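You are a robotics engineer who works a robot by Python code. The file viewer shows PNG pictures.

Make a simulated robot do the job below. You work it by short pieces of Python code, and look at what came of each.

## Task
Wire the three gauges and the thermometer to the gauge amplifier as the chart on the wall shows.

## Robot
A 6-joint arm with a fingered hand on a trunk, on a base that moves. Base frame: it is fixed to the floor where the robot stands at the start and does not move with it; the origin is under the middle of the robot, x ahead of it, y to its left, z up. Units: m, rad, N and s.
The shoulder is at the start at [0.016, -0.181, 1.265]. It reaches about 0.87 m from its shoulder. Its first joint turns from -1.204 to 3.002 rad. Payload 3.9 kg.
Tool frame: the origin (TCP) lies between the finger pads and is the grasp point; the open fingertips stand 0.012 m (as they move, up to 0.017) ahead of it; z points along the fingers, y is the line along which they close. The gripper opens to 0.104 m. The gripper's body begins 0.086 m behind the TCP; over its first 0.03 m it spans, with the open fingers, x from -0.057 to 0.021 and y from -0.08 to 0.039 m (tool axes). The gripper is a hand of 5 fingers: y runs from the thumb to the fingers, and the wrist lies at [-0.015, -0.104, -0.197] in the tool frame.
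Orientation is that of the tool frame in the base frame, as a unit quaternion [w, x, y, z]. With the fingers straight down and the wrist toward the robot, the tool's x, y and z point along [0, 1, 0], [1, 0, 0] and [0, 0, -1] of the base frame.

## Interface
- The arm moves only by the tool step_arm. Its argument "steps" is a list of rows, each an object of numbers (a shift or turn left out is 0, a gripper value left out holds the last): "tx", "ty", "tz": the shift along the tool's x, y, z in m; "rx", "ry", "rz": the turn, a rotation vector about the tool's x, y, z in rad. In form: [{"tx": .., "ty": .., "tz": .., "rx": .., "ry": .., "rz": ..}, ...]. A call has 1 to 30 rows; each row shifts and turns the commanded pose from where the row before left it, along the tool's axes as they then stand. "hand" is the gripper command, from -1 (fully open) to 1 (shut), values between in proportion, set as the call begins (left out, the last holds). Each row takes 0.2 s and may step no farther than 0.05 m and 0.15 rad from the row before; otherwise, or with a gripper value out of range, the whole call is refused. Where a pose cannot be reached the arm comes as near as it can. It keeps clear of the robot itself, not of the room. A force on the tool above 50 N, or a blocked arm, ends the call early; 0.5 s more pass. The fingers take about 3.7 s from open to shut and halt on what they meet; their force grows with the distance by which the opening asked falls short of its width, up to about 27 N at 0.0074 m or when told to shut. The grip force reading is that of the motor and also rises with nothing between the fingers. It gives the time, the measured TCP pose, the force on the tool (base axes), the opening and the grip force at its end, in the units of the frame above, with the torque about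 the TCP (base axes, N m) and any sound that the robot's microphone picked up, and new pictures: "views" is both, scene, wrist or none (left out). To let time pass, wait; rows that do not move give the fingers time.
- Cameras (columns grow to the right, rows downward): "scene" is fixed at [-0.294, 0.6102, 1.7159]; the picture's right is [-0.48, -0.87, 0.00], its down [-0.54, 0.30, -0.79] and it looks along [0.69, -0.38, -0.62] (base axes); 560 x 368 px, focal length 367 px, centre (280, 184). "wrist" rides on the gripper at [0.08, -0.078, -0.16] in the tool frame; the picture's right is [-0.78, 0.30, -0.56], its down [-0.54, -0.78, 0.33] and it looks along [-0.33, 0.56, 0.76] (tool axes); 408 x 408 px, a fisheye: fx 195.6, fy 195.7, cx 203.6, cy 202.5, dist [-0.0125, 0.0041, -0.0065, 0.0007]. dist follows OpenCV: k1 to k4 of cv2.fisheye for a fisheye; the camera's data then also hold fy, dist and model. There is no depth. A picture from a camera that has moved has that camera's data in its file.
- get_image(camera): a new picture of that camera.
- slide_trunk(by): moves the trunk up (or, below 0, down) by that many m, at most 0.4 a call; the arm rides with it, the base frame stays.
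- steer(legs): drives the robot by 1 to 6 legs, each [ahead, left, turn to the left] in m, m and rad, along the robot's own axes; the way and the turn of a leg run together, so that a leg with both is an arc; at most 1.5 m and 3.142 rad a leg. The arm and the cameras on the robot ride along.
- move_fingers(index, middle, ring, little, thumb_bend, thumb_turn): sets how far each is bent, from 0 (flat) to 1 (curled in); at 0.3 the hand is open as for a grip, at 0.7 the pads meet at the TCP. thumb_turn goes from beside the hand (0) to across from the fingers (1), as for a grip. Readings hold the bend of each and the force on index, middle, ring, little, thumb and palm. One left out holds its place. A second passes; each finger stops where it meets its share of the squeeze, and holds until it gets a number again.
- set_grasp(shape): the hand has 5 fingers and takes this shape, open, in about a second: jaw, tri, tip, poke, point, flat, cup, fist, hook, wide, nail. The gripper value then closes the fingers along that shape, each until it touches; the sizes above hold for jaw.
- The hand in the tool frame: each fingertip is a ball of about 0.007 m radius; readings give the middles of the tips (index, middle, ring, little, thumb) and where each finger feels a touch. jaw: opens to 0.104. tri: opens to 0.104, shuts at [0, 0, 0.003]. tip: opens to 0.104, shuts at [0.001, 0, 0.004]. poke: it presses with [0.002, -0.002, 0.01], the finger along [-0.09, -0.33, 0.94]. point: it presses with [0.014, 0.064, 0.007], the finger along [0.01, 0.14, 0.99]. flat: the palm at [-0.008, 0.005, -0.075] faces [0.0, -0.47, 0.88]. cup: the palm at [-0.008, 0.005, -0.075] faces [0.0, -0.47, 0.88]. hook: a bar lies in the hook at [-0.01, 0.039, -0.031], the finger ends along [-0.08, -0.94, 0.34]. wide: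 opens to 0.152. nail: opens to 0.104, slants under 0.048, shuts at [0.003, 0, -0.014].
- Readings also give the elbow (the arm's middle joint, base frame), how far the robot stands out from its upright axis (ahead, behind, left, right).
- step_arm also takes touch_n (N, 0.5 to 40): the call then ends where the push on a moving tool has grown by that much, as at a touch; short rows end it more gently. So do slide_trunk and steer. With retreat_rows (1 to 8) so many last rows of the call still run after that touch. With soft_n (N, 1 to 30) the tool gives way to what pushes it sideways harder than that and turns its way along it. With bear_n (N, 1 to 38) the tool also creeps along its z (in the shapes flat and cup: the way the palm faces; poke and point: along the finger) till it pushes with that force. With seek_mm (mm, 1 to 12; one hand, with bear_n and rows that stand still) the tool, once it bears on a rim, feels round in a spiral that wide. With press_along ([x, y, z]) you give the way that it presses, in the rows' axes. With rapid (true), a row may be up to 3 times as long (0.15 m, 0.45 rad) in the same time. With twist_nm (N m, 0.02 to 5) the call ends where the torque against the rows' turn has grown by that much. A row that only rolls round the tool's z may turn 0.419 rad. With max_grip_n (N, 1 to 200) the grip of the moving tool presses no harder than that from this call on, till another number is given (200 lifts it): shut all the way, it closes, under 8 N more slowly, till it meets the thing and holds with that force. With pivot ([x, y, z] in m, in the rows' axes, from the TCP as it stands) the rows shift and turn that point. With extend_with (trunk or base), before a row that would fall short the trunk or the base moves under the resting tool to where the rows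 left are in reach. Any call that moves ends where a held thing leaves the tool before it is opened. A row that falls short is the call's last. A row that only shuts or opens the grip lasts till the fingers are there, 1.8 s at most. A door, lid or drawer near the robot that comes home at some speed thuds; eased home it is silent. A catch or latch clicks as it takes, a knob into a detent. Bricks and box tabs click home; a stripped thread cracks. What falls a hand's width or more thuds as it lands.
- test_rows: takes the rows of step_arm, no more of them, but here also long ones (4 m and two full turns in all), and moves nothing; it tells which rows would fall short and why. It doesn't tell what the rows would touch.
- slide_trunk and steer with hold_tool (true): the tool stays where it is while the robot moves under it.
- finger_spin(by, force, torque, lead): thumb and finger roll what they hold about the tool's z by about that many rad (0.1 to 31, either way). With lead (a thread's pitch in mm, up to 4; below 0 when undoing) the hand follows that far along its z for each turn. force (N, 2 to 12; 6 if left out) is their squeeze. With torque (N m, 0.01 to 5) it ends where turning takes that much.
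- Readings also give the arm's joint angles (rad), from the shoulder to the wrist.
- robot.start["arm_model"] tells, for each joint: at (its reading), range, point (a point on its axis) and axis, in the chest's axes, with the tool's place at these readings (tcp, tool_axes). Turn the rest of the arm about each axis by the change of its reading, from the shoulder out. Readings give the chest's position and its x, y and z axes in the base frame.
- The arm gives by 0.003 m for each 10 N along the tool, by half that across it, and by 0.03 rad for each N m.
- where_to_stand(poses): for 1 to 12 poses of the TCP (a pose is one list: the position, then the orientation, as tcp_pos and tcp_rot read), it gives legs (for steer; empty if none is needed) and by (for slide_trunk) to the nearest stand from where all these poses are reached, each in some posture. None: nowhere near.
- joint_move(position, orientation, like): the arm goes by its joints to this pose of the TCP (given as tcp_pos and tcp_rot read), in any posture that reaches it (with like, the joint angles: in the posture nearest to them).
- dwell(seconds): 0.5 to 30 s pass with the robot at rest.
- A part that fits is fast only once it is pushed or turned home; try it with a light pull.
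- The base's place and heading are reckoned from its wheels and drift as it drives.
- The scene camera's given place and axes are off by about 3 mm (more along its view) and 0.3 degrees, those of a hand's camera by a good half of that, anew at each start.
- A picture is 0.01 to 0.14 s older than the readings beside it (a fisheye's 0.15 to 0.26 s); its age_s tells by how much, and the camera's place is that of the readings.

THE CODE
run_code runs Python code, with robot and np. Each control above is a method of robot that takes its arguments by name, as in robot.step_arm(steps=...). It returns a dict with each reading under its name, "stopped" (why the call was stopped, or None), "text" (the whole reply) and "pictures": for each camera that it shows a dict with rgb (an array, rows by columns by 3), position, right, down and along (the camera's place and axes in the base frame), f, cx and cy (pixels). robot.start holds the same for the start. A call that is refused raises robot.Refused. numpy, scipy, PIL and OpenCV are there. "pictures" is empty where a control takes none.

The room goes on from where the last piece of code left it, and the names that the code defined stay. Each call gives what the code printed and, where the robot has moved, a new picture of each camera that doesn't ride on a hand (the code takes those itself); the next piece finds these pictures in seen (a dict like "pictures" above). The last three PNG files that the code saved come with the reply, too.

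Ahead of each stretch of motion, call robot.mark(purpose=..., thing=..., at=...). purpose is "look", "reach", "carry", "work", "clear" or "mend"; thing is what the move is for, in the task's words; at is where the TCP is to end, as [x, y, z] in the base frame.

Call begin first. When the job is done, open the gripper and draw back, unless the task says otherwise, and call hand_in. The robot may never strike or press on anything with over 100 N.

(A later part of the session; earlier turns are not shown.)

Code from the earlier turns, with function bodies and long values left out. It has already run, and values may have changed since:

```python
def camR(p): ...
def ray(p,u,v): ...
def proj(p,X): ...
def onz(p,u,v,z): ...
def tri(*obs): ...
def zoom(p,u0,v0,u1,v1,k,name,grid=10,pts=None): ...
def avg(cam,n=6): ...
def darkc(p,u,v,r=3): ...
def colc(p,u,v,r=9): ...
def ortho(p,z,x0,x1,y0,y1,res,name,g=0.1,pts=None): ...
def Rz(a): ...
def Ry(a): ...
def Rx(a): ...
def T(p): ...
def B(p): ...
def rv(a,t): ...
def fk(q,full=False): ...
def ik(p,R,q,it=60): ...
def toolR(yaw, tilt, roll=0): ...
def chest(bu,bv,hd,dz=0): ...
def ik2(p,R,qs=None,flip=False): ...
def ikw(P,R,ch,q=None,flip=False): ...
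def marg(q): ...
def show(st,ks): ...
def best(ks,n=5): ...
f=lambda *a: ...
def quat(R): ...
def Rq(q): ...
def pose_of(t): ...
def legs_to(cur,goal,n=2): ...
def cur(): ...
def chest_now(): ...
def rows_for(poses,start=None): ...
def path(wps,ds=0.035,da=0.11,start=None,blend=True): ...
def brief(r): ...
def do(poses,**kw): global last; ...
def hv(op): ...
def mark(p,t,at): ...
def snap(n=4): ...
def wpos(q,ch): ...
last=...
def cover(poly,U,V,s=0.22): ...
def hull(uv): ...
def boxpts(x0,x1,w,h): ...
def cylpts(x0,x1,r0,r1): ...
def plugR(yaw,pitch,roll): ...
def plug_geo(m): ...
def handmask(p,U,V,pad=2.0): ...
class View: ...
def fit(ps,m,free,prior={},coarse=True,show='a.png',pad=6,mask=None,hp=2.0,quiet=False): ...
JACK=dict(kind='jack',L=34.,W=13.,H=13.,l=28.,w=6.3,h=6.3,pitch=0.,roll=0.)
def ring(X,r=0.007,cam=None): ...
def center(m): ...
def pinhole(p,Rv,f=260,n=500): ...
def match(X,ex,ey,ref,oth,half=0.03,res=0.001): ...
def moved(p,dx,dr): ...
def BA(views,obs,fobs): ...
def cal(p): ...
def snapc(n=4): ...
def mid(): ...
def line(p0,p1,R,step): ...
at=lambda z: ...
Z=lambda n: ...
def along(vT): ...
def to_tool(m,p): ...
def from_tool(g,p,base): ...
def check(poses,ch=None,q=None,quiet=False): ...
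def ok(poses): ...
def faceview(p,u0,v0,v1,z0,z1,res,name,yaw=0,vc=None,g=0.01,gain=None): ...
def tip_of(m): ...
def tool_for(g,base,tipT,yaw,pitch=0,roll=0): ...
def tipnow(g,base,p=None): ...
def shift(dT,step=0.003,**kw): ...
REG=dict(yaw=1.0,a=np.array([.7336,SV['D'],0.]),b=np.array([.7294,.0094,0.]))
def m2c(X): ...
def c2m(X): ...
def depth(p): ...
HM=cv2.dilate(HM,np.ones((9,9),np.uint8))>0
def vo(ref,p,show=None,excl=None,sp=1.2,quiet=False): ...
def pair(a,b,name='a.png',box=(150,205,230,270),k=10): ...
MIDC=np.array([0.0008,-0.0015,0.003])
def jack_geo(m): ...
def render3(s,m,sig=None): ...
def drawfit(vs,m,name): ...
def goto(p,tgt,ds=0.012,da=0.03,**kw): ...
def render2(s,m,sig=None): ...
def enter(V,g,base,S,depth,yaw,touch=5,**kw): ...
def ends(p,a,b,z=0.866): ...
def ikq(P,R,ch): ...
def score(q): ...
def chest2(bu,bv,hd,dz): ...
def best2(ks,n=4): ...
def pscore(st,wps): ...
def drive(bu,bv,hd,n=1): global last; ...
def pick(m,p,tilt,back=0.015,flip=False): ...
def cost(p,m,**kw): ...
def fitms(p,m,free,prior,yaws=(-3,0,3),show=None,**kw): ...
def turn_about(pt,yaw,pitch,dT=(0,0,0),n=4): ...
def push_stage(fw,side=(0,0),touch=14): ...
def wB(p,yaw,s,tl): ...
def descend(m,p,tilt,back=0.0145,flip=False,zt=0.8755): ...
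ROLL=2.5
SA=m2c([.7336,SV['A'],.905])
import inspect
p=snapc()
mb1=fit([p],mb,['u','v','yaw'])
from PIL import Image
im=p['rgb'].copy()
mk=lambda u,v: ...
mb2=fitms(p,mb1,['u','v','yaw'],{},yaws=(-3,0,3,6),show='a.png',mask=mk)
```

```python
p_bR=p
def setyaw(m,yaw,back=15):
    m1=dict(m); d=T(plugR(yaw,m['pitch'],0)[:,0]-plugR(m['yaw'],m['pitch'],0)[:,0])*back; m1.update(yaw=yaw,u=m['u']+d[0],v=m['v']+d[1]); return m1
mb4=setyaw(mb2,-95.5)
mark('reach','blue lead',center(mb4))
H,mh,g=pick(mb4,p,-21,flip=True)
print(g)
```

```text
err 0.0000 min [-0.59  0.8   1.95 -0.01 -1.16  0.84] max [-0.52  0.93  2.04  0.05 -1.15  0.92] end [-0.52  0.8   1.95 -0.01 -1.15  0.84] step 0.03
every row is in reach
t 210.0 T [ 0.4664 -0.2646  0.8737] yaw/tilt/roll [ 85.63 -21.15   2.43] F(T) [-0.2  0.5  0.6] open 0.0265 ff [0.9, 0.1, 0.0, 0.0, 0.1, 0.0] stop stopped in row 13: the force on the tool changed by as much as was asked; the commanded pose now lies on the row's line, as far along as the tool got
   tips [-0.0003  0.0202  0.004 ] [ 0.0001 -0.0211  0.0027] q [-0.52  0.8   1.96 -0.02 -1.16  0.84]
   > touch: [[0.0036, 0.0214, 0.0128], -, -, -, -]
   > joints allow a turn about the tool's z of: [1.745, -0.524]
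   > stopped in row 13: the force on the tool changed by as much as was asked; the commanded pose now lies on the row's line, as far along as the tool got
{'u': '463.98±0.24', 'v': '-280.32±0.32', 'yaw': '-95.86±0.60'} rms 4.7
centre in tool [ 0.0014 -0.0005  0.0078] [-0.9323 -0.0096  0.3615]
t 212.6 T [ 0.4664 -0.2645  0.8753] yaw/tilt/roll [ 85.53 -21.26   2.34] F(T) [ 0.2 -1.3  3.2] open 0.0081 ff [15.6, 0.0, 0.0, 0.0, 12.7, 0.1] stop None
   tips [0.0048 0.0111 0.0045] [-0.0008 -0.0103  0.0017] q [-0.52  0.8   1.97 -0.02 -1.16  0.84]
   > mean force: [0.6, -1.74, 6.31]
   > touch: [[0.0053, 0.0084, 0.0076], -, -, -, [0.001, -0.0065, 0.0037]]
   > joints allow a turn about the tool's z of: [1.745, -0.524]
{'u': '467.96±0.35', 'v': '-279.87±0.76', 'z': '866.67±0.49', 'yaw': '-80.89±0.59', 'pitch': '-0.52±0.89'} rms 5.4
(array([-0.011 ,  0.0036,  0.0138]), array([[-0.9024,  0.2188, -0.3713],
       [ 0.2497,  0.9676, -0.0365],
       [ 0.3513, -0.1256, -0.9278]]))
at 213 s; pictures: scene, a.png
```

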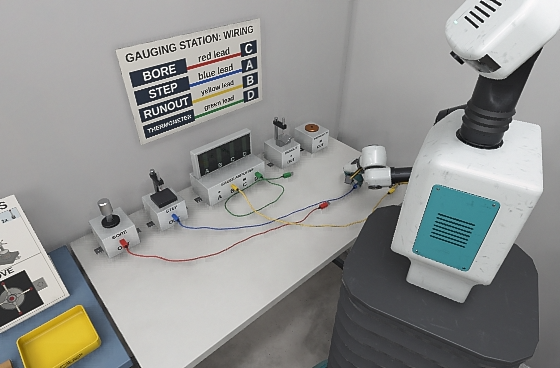

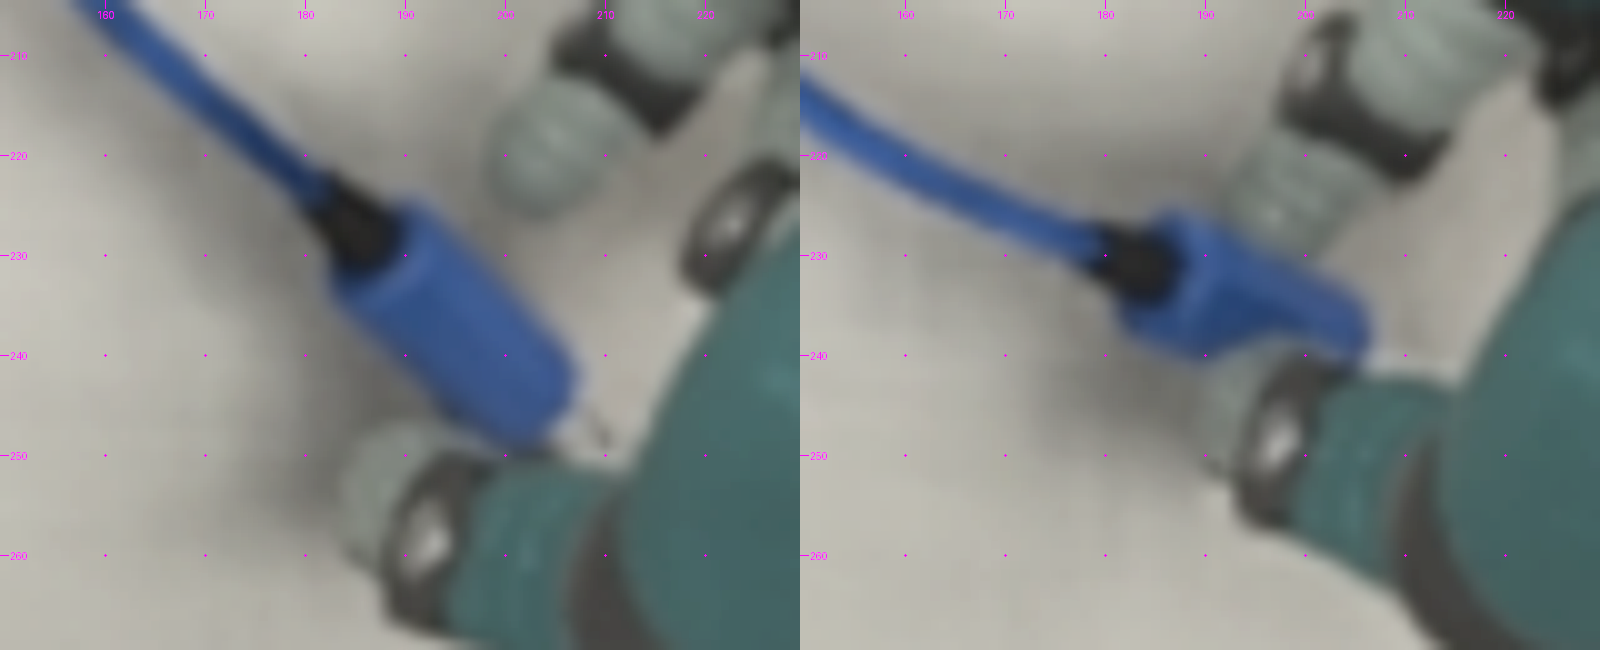

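```python
Hb_=H; gb0=g
mark('carry','blue lead',B([SA[0]-0.05,SA[1],0.912]))
P,R=cur()
r=do(rows_for(line(P,P+B([0.002,0.006,0.022]),R,0.006)),max_grip_n=20)
H2=snapc(); m2=from_tool(g,H2,JACK) if 'base' in inspect.signature(from_tool).parameters and list(inspect.signature(from_tool).parameters)[1]!='base' else None
pair(H,H2,box=(150,205,230,270))
```

```text
t 213.7 T [ 0.4672 -0.2599  0.8947] yaw/tilt/roll [ 85.64 -21.07   2.51] F(T) [ 0.4  0.4 -0.1] open 0.0 ff [0.0, 0.1, 0.1, 0.0, 0.0, 0.1] stop stopped in row 4: the held thing left the tool; the commanded pose is now the measured one
   tips [0.0012 0.0081 0.0037] [-0.0006 -0.0058  0.0032] q [-0.55  0.87  2.04  0.02 -1.21  0.89]
   > joints allow a turn about the tool's z of: [1.571, -0.175]
   > stopped in row 4: the held thing left the tool; the commanded pose is now the measured one
at 214 s; pictures: scene, a.png
```

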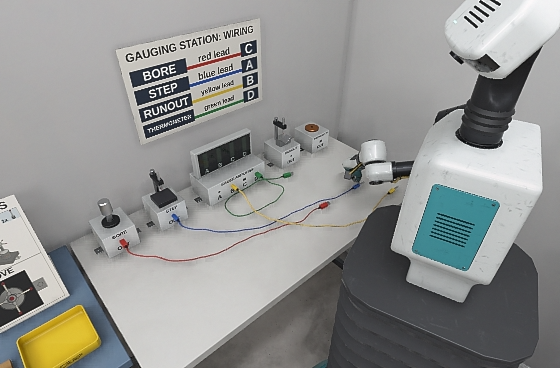

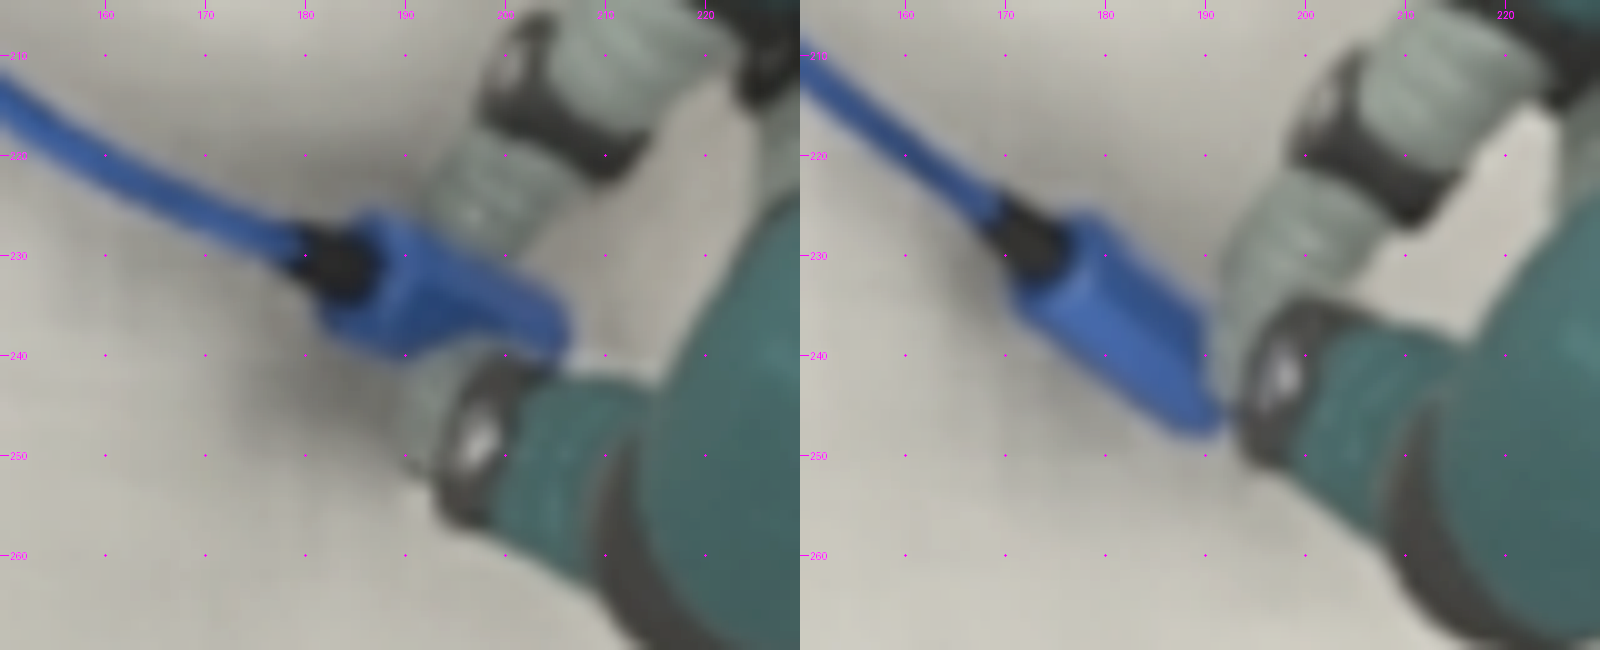

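```python
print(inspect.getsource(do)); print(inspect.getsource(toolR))
seen_=set()
for k,v in list(globals().items()):
    if isinstance(v,dict) and 'ft' in v and 'tp' in v and id(v['f32']) not in seen_:
        seen_.add(id(v['f32']))
        I=np.array(v['ft'][0]);Th=np.array(v['ft'][4]); zz=v['tR'][2]
        print(k.ljust(6),np.round(T(v['tp']),4),'zrow',np.round(zz,3),'I',I,'Th',Th,'zI %.4f zT %.4f'%(v['tp'][2]+zz@I,v['tp'][2]+zz@Th))
print(last['text'])
```

```text
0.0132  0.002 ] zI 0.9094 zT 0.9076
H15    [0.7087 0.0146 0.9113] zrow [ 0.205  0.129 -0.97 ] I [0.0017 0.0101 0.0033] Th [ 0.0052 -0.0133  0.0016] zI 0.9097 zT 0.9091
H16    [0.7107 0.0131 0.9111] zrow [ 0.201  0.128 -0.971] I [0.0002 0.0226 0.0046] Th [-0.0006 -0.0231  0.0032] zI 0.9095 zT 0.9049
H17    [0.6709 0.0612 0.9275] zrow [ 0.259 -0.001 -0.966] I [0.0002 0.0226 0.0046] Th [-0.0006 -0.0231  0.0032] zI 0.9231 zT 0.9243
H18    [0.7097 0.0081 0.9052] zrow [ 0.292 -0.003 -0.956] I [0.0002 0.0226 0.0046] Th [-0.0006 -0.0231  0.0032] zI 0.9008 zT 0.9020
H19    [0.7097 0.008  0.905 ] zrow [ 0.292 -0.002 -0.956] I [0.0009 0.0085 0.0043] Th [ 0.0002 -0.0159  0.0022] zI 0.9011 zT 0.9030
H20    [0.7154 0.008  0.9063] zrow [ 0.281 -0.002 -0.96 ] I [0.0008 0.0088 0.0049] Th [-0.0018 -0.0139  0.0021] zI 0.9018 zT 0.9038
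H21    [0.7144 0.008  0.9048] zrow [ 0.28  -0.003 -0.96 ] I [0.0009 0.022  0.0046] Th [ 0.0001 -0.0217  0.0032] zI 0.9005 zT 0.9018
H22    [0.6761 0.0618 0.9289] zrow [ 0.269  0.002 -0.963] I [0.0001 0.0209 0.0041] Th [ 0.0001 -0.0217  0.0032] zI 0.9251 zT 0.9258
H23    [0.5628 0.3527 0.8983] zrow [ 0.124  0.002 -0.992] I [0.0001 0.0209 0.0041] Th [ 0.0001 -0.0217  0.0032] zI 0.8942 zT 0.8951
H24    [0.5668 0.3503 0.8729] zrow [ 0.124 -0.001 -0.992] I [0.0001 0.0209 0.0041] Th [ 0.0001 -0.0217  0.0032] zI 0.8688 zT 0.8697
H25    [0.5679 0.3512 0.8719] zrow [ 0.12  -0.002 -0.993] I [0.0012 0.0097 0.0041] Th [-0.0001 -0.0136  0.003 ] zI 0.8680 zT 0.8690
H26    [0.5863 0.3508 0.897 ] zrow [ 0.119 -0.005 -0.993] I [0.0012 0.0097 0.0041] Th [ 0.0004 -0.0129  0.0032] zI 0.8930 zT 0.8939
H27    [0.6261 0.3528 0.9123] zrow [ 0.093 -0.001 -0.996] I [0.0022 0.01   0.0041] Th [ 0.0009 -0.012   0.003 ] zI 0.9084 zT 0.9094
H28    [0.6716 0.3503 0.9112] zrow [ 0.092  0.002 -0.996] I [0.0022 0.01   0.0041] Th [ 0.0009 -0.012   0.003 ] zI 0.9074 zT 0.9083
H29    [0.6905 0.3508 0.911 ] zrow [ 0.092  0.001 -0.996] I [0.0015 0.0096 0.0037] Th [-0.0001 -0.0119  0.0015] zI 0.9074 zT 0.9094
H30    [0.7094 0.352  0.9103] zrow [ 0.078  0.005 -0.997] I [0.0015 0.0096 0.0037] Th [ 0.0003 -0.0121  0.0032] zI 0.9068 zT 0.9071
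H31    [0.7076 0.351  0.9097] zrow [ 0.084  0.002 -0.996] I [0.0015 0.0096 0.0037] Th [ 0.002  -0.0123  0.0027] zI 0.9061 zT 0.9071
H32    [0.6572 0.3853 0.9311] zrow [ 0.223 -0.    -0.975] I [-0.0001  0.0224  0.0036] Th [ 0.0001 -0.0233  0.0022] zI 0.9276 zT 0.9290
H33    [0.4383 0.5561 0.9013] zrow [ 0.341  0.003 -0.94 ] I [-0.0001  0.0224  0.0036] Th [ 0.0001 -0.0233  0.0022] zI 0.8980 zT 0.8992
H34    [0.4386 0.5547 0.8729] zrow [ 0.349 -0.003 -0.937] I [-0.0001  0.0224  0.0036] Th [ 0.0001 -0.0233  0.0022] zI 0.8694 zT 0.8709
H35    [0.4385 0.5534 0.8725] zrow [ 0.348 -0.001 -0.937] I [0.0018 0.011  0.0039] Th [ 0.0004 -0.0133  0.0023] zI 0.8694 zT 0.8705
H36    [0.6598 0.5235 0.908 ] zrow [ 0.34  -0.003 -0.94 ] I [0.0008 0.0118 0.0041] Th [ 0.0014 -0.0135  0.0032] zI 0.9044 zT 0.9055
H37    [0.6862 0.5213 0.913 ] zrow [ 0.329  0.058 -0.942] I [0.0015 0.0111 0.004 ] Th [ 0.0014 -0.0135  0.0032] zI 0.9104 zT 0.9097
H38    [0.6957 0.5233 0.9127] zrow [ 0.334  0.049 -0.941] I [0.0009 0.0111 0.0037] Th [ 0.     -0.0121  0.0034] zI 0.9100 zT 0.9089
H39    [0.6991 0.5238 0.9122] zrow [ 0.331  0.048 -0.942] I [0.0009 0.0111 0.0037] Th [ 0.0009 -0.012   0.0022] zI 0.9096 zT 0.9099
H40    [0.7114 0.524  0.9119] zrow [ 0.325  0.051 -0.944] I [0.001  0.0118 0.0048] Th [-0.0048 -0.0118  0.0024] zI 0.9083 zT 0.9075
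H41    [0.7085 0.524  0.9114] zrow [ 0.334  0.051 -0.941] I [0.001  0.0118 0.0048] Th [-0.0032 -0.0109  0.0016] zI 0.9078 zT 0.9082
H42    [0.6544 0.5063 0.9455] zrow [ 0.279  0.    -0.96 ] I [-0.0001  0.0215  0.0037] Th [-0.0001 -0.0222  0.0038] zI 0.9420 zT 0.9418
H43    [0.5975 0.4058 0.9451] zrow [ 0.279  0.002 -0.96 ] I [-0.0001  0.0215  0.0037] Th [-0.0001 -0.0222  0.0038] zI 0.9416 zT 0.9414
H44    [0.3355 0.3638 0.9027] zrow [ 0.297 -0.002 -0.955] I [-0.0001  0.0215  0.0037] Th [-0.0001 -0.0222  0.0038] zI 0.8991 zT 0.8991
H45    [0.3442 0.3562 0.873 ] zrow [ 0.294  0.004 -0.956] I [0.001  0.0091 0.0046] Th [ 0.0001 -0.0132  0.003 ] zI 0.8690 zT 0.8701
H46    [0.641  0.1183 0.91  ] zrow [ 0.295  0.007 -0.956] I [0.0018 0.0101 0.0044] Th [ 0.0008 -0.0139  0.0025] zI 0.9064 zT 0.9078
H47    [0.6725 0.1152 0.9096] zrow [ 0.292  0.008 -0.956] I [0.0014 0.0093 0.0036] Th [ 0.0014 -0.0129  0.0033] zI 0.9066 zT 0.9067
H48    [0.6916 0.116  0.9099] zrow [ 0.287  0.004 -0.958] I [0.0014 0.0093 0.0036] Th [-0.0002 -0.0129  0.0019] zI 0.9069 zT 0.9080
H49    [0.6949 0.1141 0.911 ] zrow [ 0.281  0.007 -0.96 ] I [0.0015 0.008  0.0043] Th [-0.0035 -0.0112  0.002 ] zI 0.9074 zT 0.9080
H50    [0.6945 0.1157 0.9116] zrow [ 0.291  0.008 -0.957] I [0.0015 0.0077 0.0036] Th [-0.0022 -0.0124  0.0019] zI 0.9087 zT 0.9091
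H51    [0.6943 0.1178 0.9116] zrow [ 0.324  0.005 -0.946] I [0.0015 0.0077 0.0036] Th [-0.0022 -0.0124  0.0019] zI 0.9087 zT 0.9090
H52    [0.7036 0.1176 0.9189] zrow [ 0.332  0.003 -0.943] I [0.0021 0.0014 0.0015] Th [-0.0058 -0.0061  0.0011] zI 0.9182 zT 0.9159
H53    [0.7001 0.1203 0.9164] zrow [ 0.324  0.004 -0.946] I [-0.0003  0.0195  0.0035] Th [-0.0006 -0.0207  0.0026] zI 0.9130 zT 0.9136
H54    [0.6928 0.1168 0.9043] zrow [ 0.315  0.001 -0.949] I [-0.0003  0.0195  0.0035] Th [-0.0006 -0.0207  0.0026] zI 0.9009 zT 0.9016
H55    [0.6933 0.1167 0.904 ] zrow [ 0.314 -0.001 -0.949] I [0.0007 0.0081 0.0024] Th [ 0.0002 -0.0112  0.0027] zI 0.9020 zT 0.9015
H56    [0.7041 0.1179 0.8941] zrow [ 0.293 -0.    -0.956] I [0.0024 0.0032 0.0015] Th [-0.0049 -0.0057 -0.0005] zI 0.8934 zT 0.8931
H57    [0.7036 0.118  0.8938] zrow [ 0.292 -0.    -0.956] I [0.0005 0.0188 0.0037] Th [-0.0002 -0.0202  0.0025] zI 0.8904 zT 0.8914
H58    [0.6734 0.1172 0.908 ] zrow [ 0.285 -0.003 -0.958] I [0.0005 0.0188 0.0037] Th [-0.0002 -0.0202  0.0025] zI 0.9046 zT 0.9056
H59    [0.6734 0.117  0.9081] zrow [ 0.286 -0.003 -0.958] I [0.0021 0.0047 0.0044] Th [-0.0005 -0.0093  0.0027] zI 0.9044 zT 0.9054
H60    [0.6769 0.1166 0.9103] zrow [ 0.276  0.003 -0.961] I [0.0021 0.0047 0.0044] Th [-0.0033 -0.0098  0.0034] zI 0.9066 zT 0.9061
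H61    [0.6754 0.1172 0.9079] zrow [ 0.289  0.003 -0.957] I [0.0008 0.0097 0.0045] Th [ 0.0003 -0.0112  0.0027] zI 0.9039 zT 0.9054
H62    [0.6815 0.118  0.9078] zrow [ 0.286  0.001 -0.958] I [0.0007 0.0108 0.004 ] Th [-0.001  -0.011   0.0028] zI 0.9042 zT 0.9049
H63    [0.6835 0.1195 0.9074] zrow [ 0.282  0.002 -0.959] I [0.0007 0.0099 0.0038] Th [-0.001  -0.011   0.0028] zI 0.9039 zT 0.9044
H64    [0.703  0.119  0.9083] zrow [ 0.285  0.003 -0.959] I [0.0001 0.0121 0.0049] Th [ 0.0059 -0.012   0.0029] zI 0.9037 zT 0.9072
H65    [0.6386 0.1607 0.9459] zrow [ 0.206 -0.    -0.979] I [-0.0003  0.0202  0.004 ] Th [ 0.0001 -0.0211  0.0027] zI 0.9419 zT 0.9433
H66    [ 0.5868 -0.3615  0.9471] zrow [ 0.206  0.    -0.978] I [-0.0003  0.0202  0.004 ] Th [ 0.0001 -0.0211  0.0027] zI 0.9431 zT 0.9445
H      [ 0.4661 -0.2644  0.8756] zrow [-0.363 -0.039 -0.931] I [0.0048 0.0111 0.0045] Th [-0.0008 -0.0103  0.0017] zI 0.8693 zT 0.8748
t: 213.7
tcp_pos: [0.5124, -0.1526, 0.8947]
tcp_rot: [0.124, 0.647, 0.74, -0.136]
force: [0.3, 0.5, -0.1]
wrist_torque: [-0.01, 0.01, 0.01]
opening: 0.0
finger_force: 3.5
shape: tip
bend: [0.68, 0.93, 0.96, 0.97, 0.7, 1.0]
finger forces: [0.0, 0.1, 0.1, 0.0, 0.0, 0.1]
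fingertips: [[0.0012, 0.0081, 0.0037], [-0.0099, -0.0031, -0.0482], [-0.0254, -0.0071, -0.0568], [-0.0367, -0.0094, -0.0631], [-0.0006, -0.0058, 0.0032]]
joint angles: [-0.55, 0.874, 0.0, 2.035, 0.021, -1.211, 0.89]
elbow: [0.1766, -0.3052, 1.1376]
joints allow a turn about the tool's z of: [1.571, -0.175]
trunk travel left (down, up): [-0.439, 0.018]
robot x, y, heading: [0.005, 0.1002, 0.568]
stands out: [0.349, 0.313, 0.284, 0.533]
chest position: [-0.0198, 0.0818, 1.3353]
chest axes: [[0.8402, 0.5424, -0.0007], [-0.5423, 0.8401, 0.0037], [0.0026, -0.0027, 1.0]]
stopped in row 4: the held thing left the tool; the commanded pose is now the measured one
at 214 s; pictures: none, as the robot has not moved
```

```python
mark('mend','blue lead',center(mb4))
ROLL=-1.5
P,R=cur()
ps_=path([(B([0.466,-0.262,0.888]),toolR(89,-20,ROLL))],ds=0.002,da=0.025)
print(ok(ps_))
r=do(ps_,hand=hv(0.027))
p=snapc()
m0=dict(mb4,yaw=-88,u=466,z=866.0)
mb5=fit([p],m0,['u','v','yaw']); print(T(center(mb5)))
```

```text
err 0.0001 min [-0.67  0.9   2.   -0.06 -1.18  0.92] max [-0.57  0.95  2.02  0.03 -1.02  1.03] end [-0.67  0.95  2.   -0.06 -1.02  1.03] step 0.03
every row is in reach
True
t 215.6 T [ 0.4654 -0.2603  0.888 ] yaw/tilt/roll [ 88.38 -20.19  -1.45] F(T) [0.1 0.4 0.2] open 0.0276 ff [0.0, 0.1, 0.1, 0.0, 0.1, 0.1] stop None
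   tips [0.0001 0.0201 0.0045] [-0.0003 -0.0214  0.003 ] q [-0.67  0.94  2.02 -0.07 -1.04  1.01]
   > joints allow a turn about the tool's z of: [1.745, -0.175]
{'u': '464.64±0.26', 'v': '-274.95±0.27', 'yaw': '-92.53±0.65'} rms 5.3
[ 0.4653 -0.2604  0.866 ]
at 216 s; pictures: scene, a.png
```

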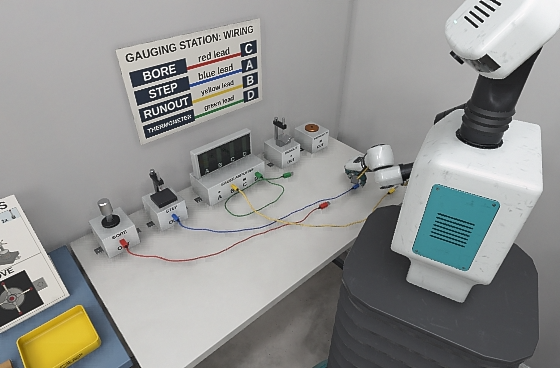

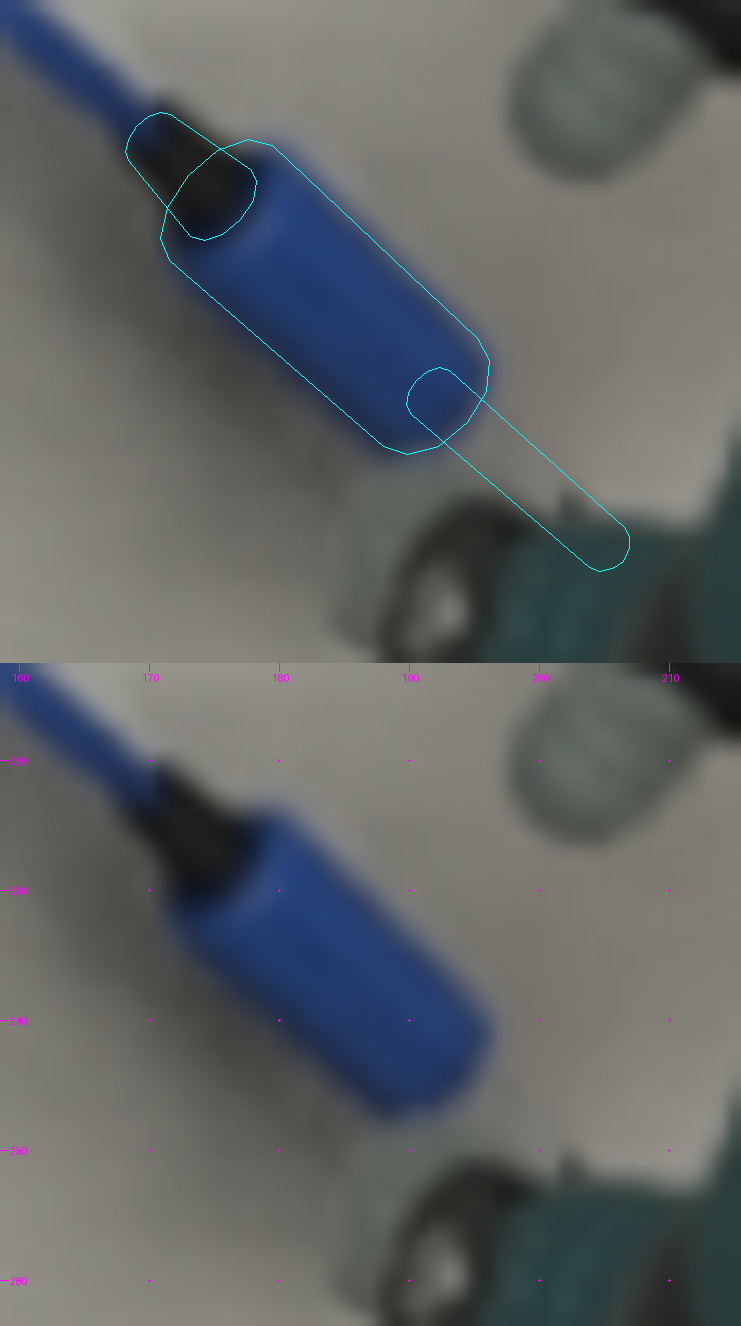

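```python
def zt_(p):
    zz=p['tR'][2]; print('zI %.4f zT %.4f'%(p['tp'][2]+zz@np.array(p['ft'][0]),p['tp'][2]+zz@np.array(p['ft'][4])))
def descend(m,p,tilt,back=0.0145,flip=False,zt=0.8755,touch=4):
    R,o,*_=plug_geo(m); c=T(o-R[:,0]*back); Rg=toolR(m['yaw']+(180 if flip else 0),tilt,ROLL); at=lambda z:B([c[0],c[1],z])-Rg@MIDC
    st=(p['tp'],p['tR']); ps_=path([(at(zt),Rg)],ds=0.007,da=0.06,start=st)
    if not ok(ps_+[(at(0.868),Rg)]): raise RuntimeError('reach')
    do(rows_for(ps_+line(at(zt),at(0.865),Rg,0.001),st),touch_n=touch)
descend(mb5,p,-19,back=0.016,flip=True,zt=0.873)
Ha=snapc(); zt_(Ha); mm=fit([Ha],mb5,['u','v','yaw'],coarse=False); g=to_tool(mm,Ha); print(g[0]-g[1][:,0]*0.016,g[1][:,0])
```

```text
err 0.0000 min [-0.64  0.83  1.95 -0.08 -1.03  0.93] max [-0.6   0.9   1.99 -0.07 -1.02  0.98] end [-0.6   0.83  1.95 -0.08 -1.02  0.93] step 0.04
every row is in reach
t 217.9 T [ 0.4677 -0.2574  0.8746] yaw/tilt/roll [ 86.93 -19.    -1.63] F(T) [-0.6  1.1  2. ] open 0.0253 ff [0.0, 0.0, 0.1, 0.0, 2.4, 0.0] stop stopped in row 8: the force on the tool changed by as much as was asked; the commanded pose now lies on the row's line, as far along as the tool got
   tips [0.0001 0.0201 0.0045] [ 0.0006 -0.0215  0.0039] q [-0.6   0.83  1.97 -0.08 -1.03  0.93]
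   > touch: [-, -, -, -, [0.0033, -0.0247, 0.0128]]
   > joints allow a turn about the tool's z of: [1.92, -0.349]
   > stopped in row 8: the force on the tool changed by as much as was asked; the commanded pose now lies on the row's line, as far along as the tool got
zI 0.8711 zT 0.8704
{'u': '465.09±0.32', 'v': '-276.86±0.31', 'yaw': '-92.83±0.76'} rms 5.6
[-0.0006 -0.0023  0.0095] [-0.9454 -0.0066  0.3259]
at 218 s; pictures: scene, a.png
```

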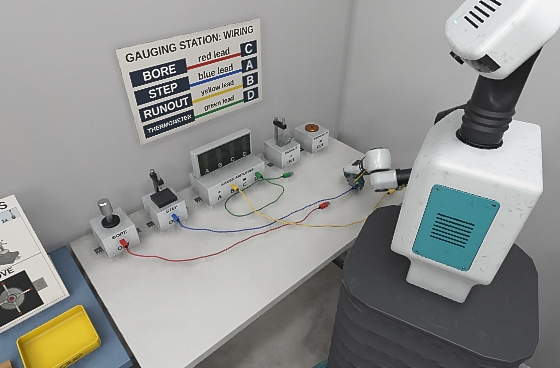

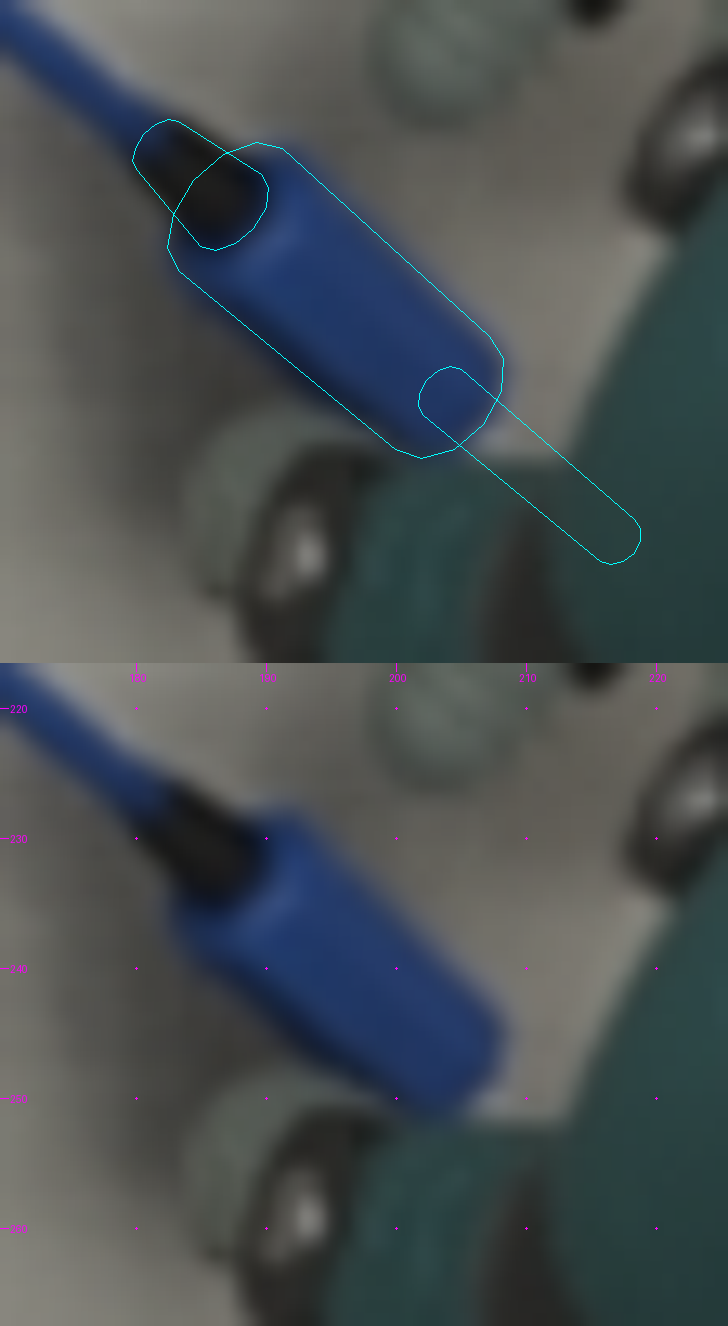

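```python
P,R=cur()
rows=rows_for(path([(P-B([0.0008,0,0.0012]),toolR(86.9,-19,0.0))],ds=0.001,da=0.02))
print(len(rows))
r=do(rows+Z(5),hand=1.0,bear_n=7,press_along=along([0,0,-1]),max_grip_n=12)
Hb=snapc(); zt_(Hb)
mh=fit([Hb],mm,['u','v','z','yaw','pitch'],prior={'z':.5,'pitch':1.0},coarse=False,show=None); g=to_tool(mh,Hb); print(g[0]-g[1][:,0]*0.016,g[1][:,0]); pair(Ha,Hb,box=(150,205,230,270))
```

```text
2
t 219.9 T [ 0.4686 -0.2587  0.8735] yaw/tilt/roll [ 86.95 -19.    -0.56] F(T) [ 1.5 -1.1  7.1] open 0.0086 ff [16.4, 0.0, 0.0, 0.0, 10.4, 0.0] stop None
   tips [0.0011 0.0108 0.0033] [-0.0002 -0.0109  0.0029] q [-0.58  0.83  1.97 -0.05 -1.06  0.91]
   > mean force: [1.29, -0.65, 6.01]
   > touch: [[0.0023, 0.0088, 0.0061], -, -, -, [0.0007, -0.0065, 0.0042]]
   > joints allow a turn about the tool's z of: [1.92, -0.524]
zI 0.8700 zT 0.8707
{'u': '469.41±0.68', 'v': '-276.20±0.72', 'z': '865.96±0.49', 'yaw': '-90.39±1.37', 'pitch': '0.05±0.93'} rms 5.1
[0.0011 0.0012 0.0076] [-0.9448  0.0439  0.3248]
at 220 s; pictures: scene, a.png
```

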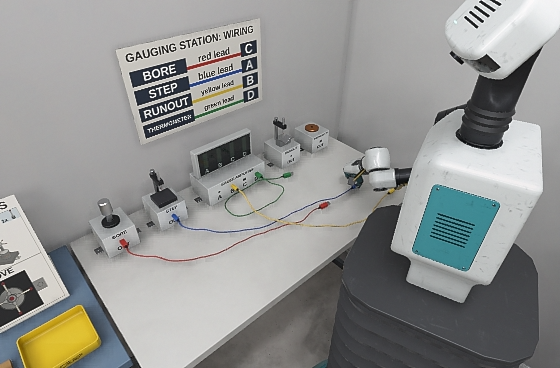

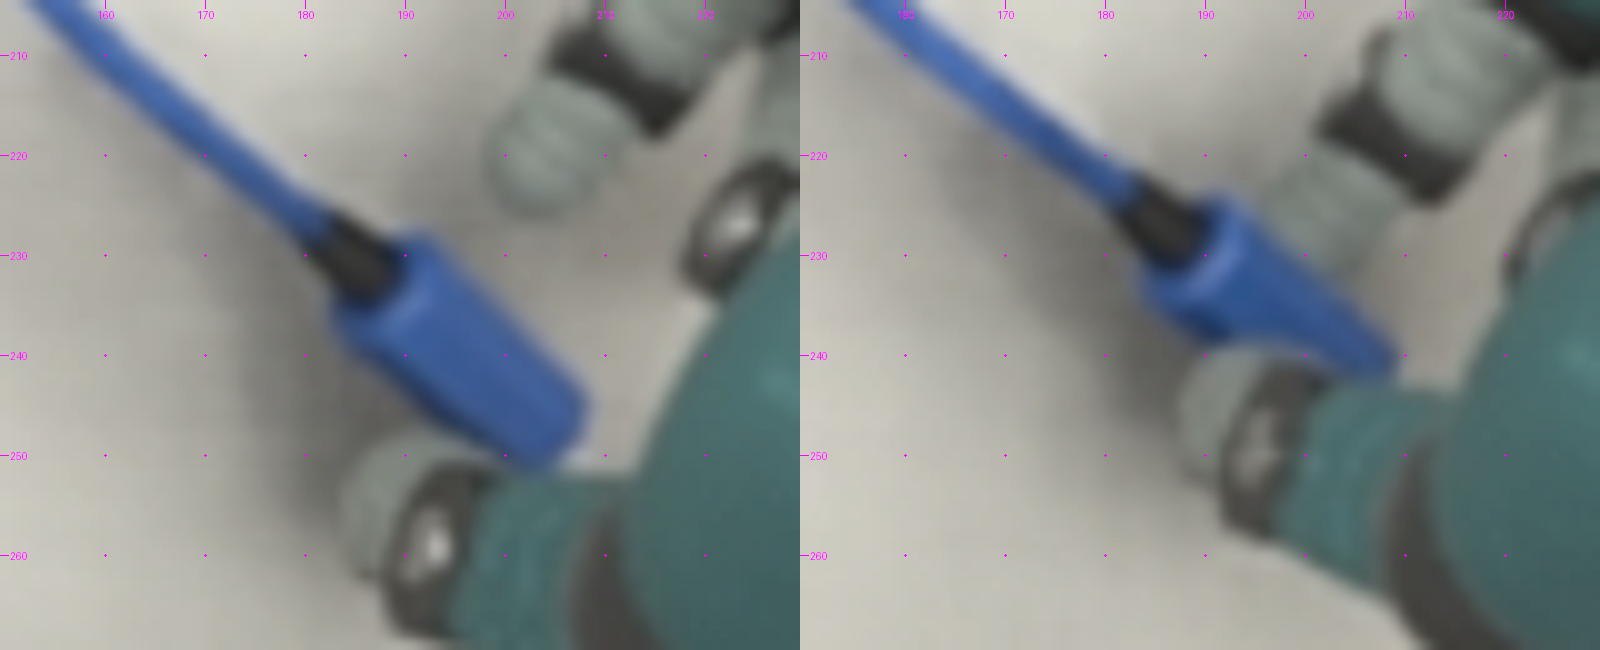

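```python
mark('carry','blue lead',B([SA[0]-0.05,SA[1],0.912]))
P,R=cur()
r=do(rows_for(line(P,P+B([0.0,0.002,0.012]),R,0.004)))
H2=snapc(); m2=fit([H2],from_tool(g,H2,JACK),['u','v','z','yaw','pitch'],prior={'z':.5,'pitch':1.0},coarse=False,show=None); g2=to_tool(m2,H2); print(g2[0]-g2[1][:,0]*0.016,g2[1][:,0])
pair(Hb,H2,box=(150,205,230,270))
```

```text
t 221.1 T [ 0.4662 -0.2564  0.8816] yaw/tilt/roll [ 86.72 -18.97  -0.43] F(T) [-0.1  0.2  0.1] open 0.0066 ff [5.3, 0.0, 0.1, 0.0, 4.9, 0.0] stop None
   tips [0.0014 0.0124 0.0047] [-0.0004 -0.0118  0.0031] q [-0.61  0.87  2.   -0.04 -1.08  0.95]
   > touch: [[0.0007, 0.0067, 0.0048], -, -, -, [0.0003, -0.0071, 0.0049]]
   > joints allow a turn about the tool's z of: [1.745, -0.349]
{'u': '465.67±0.58', 'v': '-272.74±0.73', 'z': '874.52±0.49', 'yaw': '-90.26±1.21', 'pitch': '-0.22±0.92'} rms 6.0
[0.0016 0.0001 0.0074] [-0.9434  0.0484  0.3281]
at 221 s; pictures: scene, a.png
```

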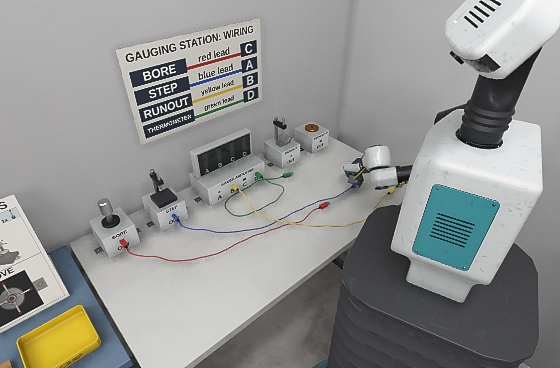

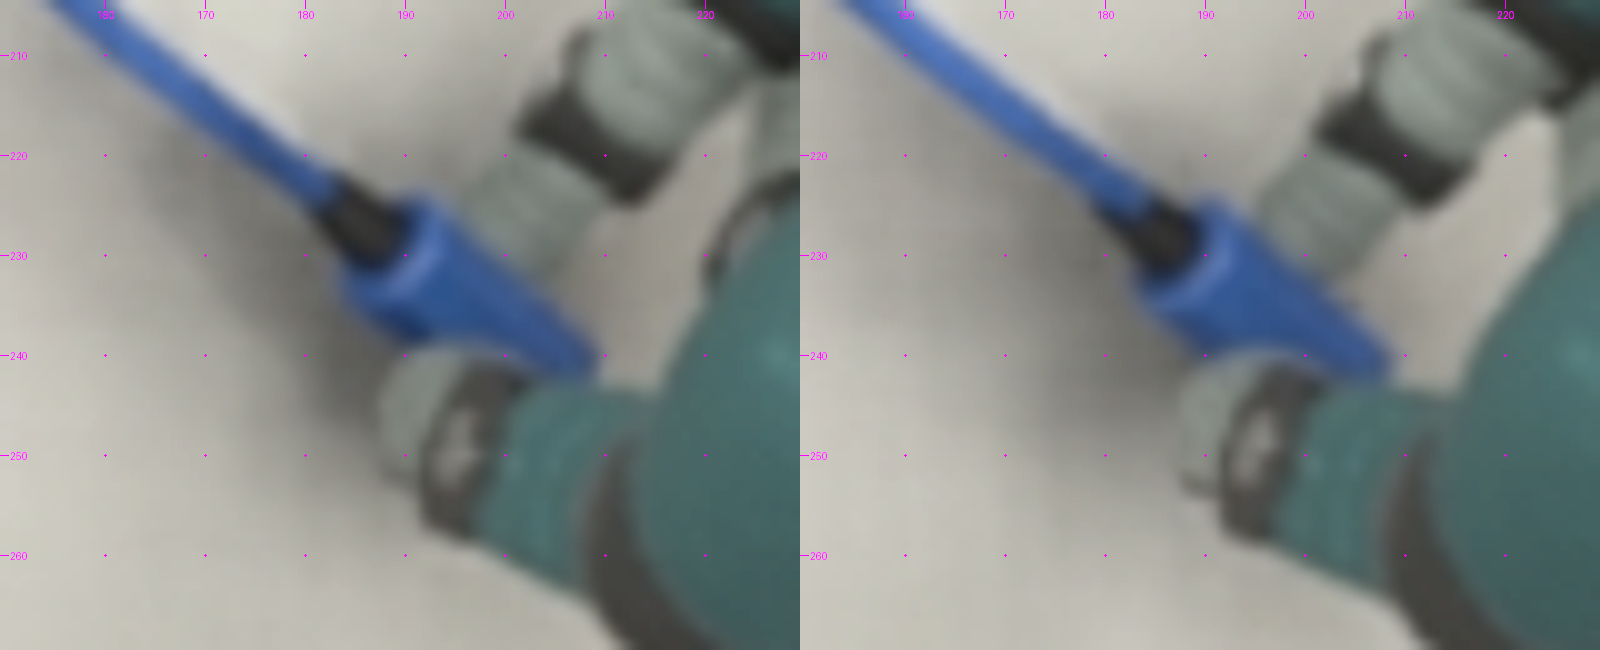

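```python
gb=g2; Hb2=H2
from scipy.ndimage import distance_transform_edt as edt
# tight silhouette of the shut hand
def virt(p,P,R):
    q=dict(p); dR=R@p['tR'].T; Rc=dR@camR(p); q.update(tp=P,tR=R,position=P+dR@(p['position']-p['tp']),right=Rc[:,0],down=Rc[:,1],along=Rc[:,2]); return q
print(SA,REG)
S3=np.array([SA[0],SA[1],0.905]); pts=[]
for du,dv,dz,yw_ in [(0.006,0,0,1),(0.03,0,0,1),(0.03,0,0.03,1),(0.02,0,0.05,1),(0.03,0.02,0.03,1),(0.03,-0.04,0.0,-20),(0.04,-0.06,0.03,-30),(0.04,-0.1,0.04,-30)]:
    P,R=tool_for(gb,JACK,S3+[-du,dv,dz],yw_); q=virt(H2,P,R); uv=proj(q,B(S3)); pts.append(uv); print(du,dv,dz,yw_,np.round(T(P),3),uv.round(1),np.linalg.norm(B(S3)-q['position']).round(3))
zoom(H2,100,100,340,340,5,'a.png',grid=20,pts=np.array(pts))
```

```text
[0.7223 0.1685 0.905 ] {'yaw': 1.03154545326989, 'a': array([ 0.7336, -0.3549,  0.    ]), 'b': array([ 0.7316, -0.3461,  0.    ])}
0.006 0 0 1 [0.669 0.168 0.913] [220.9 255.9] 0.239
0.03 0 0 1 [0.645 0.168 0.913] [230.1 263.2] 0.258
0.03 0 0.03 1 [0.645 0.168 0.943] [211.4 262.4] 0.274
0.02 0 0.05 1 [0.655 0.168 0.963] [196.2 259.1] 0.279
0.03 0.02 0.03 1 [0.645 0.188 0.943] [207.6 275.8] 0.269
0.03 -0.04 0.0 -20 [0.648 0.145 0.913] [232.1 225.2] 0.264
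0.04 -0.06 0.03 -30 [0.641 0.132 0.943] [214.2 209.1] 0.285
0.04 -0.1 0.04 -30 [0.641 0.092 0.953] [207.2 183.9] 0.298
at 221 s; pictures: a.png
```

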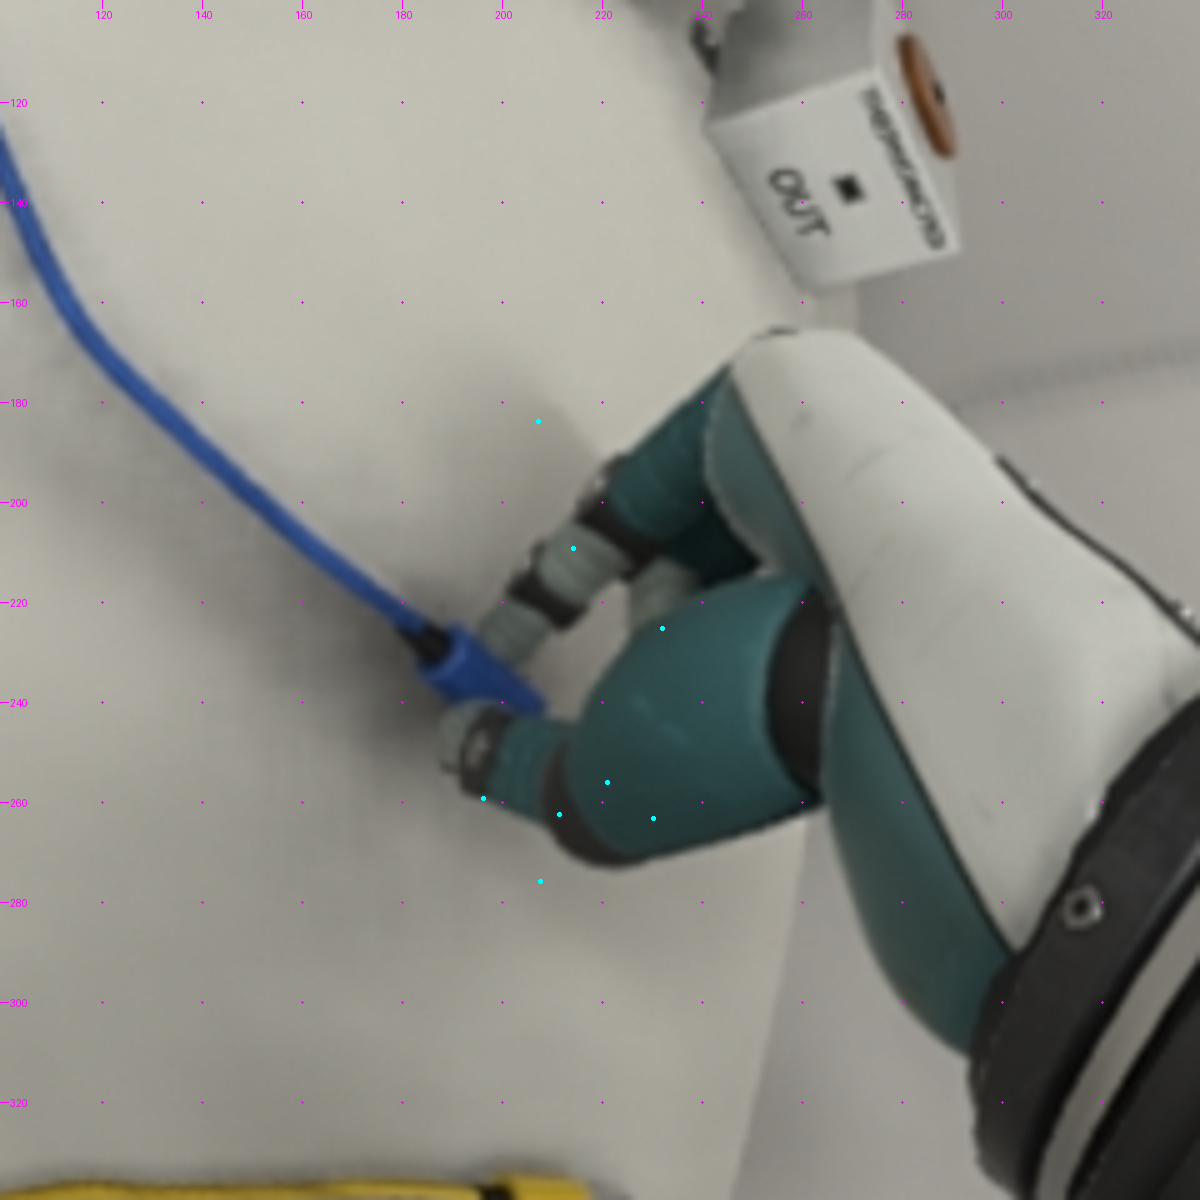

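```python
P,R=cur()
Pv,Rv=tool_for(gb,JACK,S3+[-0.032,0.018,0.024],1.0)
wps=[(B([0.485,-0.225,0.925]),toolR(95,-19,0)),(B([0.545,-0.10,0.955]),toolR(120,-19,0)),(B([0.595,0.06,0.957]),toolR(152,-19,0)),(Pv,Rv)]
ps_=path(wps,ds=0.028,da=0.10); print(len(ps_))
Pf,Rf=tool_for(gb,JACK,S3+[0.034,0,0],1.0)
if ok(ps_+[tool_for(gb,JACK,S3+[-0.006,0,0],1.0),(Pf,Rf)]):
    r=do(ps_)
    H3=snapc(); zoom(H3,0,0,408,408,3,'b.png',grid=0,pts=proj(H3,B(S3))[None]); pair(H2,H3,box=(160,205,240,295))
```

```text
20
err 0.0001 min [-0.61 -0.05  0.85 -0.01 -1.42 -1.4 ] max [ 0.82  1.01  2.13  0.56 -1.07  0.95] end [ 0.82  0.03  0.85  0.56 -1.18 -1.4 ] step 0.31
every row is in reach
t 225.8 T [0.6453 0.1844 0.9364] yaw/tilt/roll [178.05 -18.93  -0.92] F(T) [0.6 0.9 0.9] open 0.0077 ff [5.2, 0.0, 0.0, 0.0, 5.1, 0.0] stop None
   tips [0.0007 0.0116 0.0047] [-0.0004 -0.0118  0.0031] q [ 0.59 -0.05  1.34  0.44 -1.38 -1.24]
   > touch: [[0.0008, 0.0072, 0.0047], -, -, -, [0.001, -0.0067, 0.0045]]
   > joints allow a turn about the tool's z of: [0.698, -1.047]
at 226 s; pictures: scene, b.png, a.png
```

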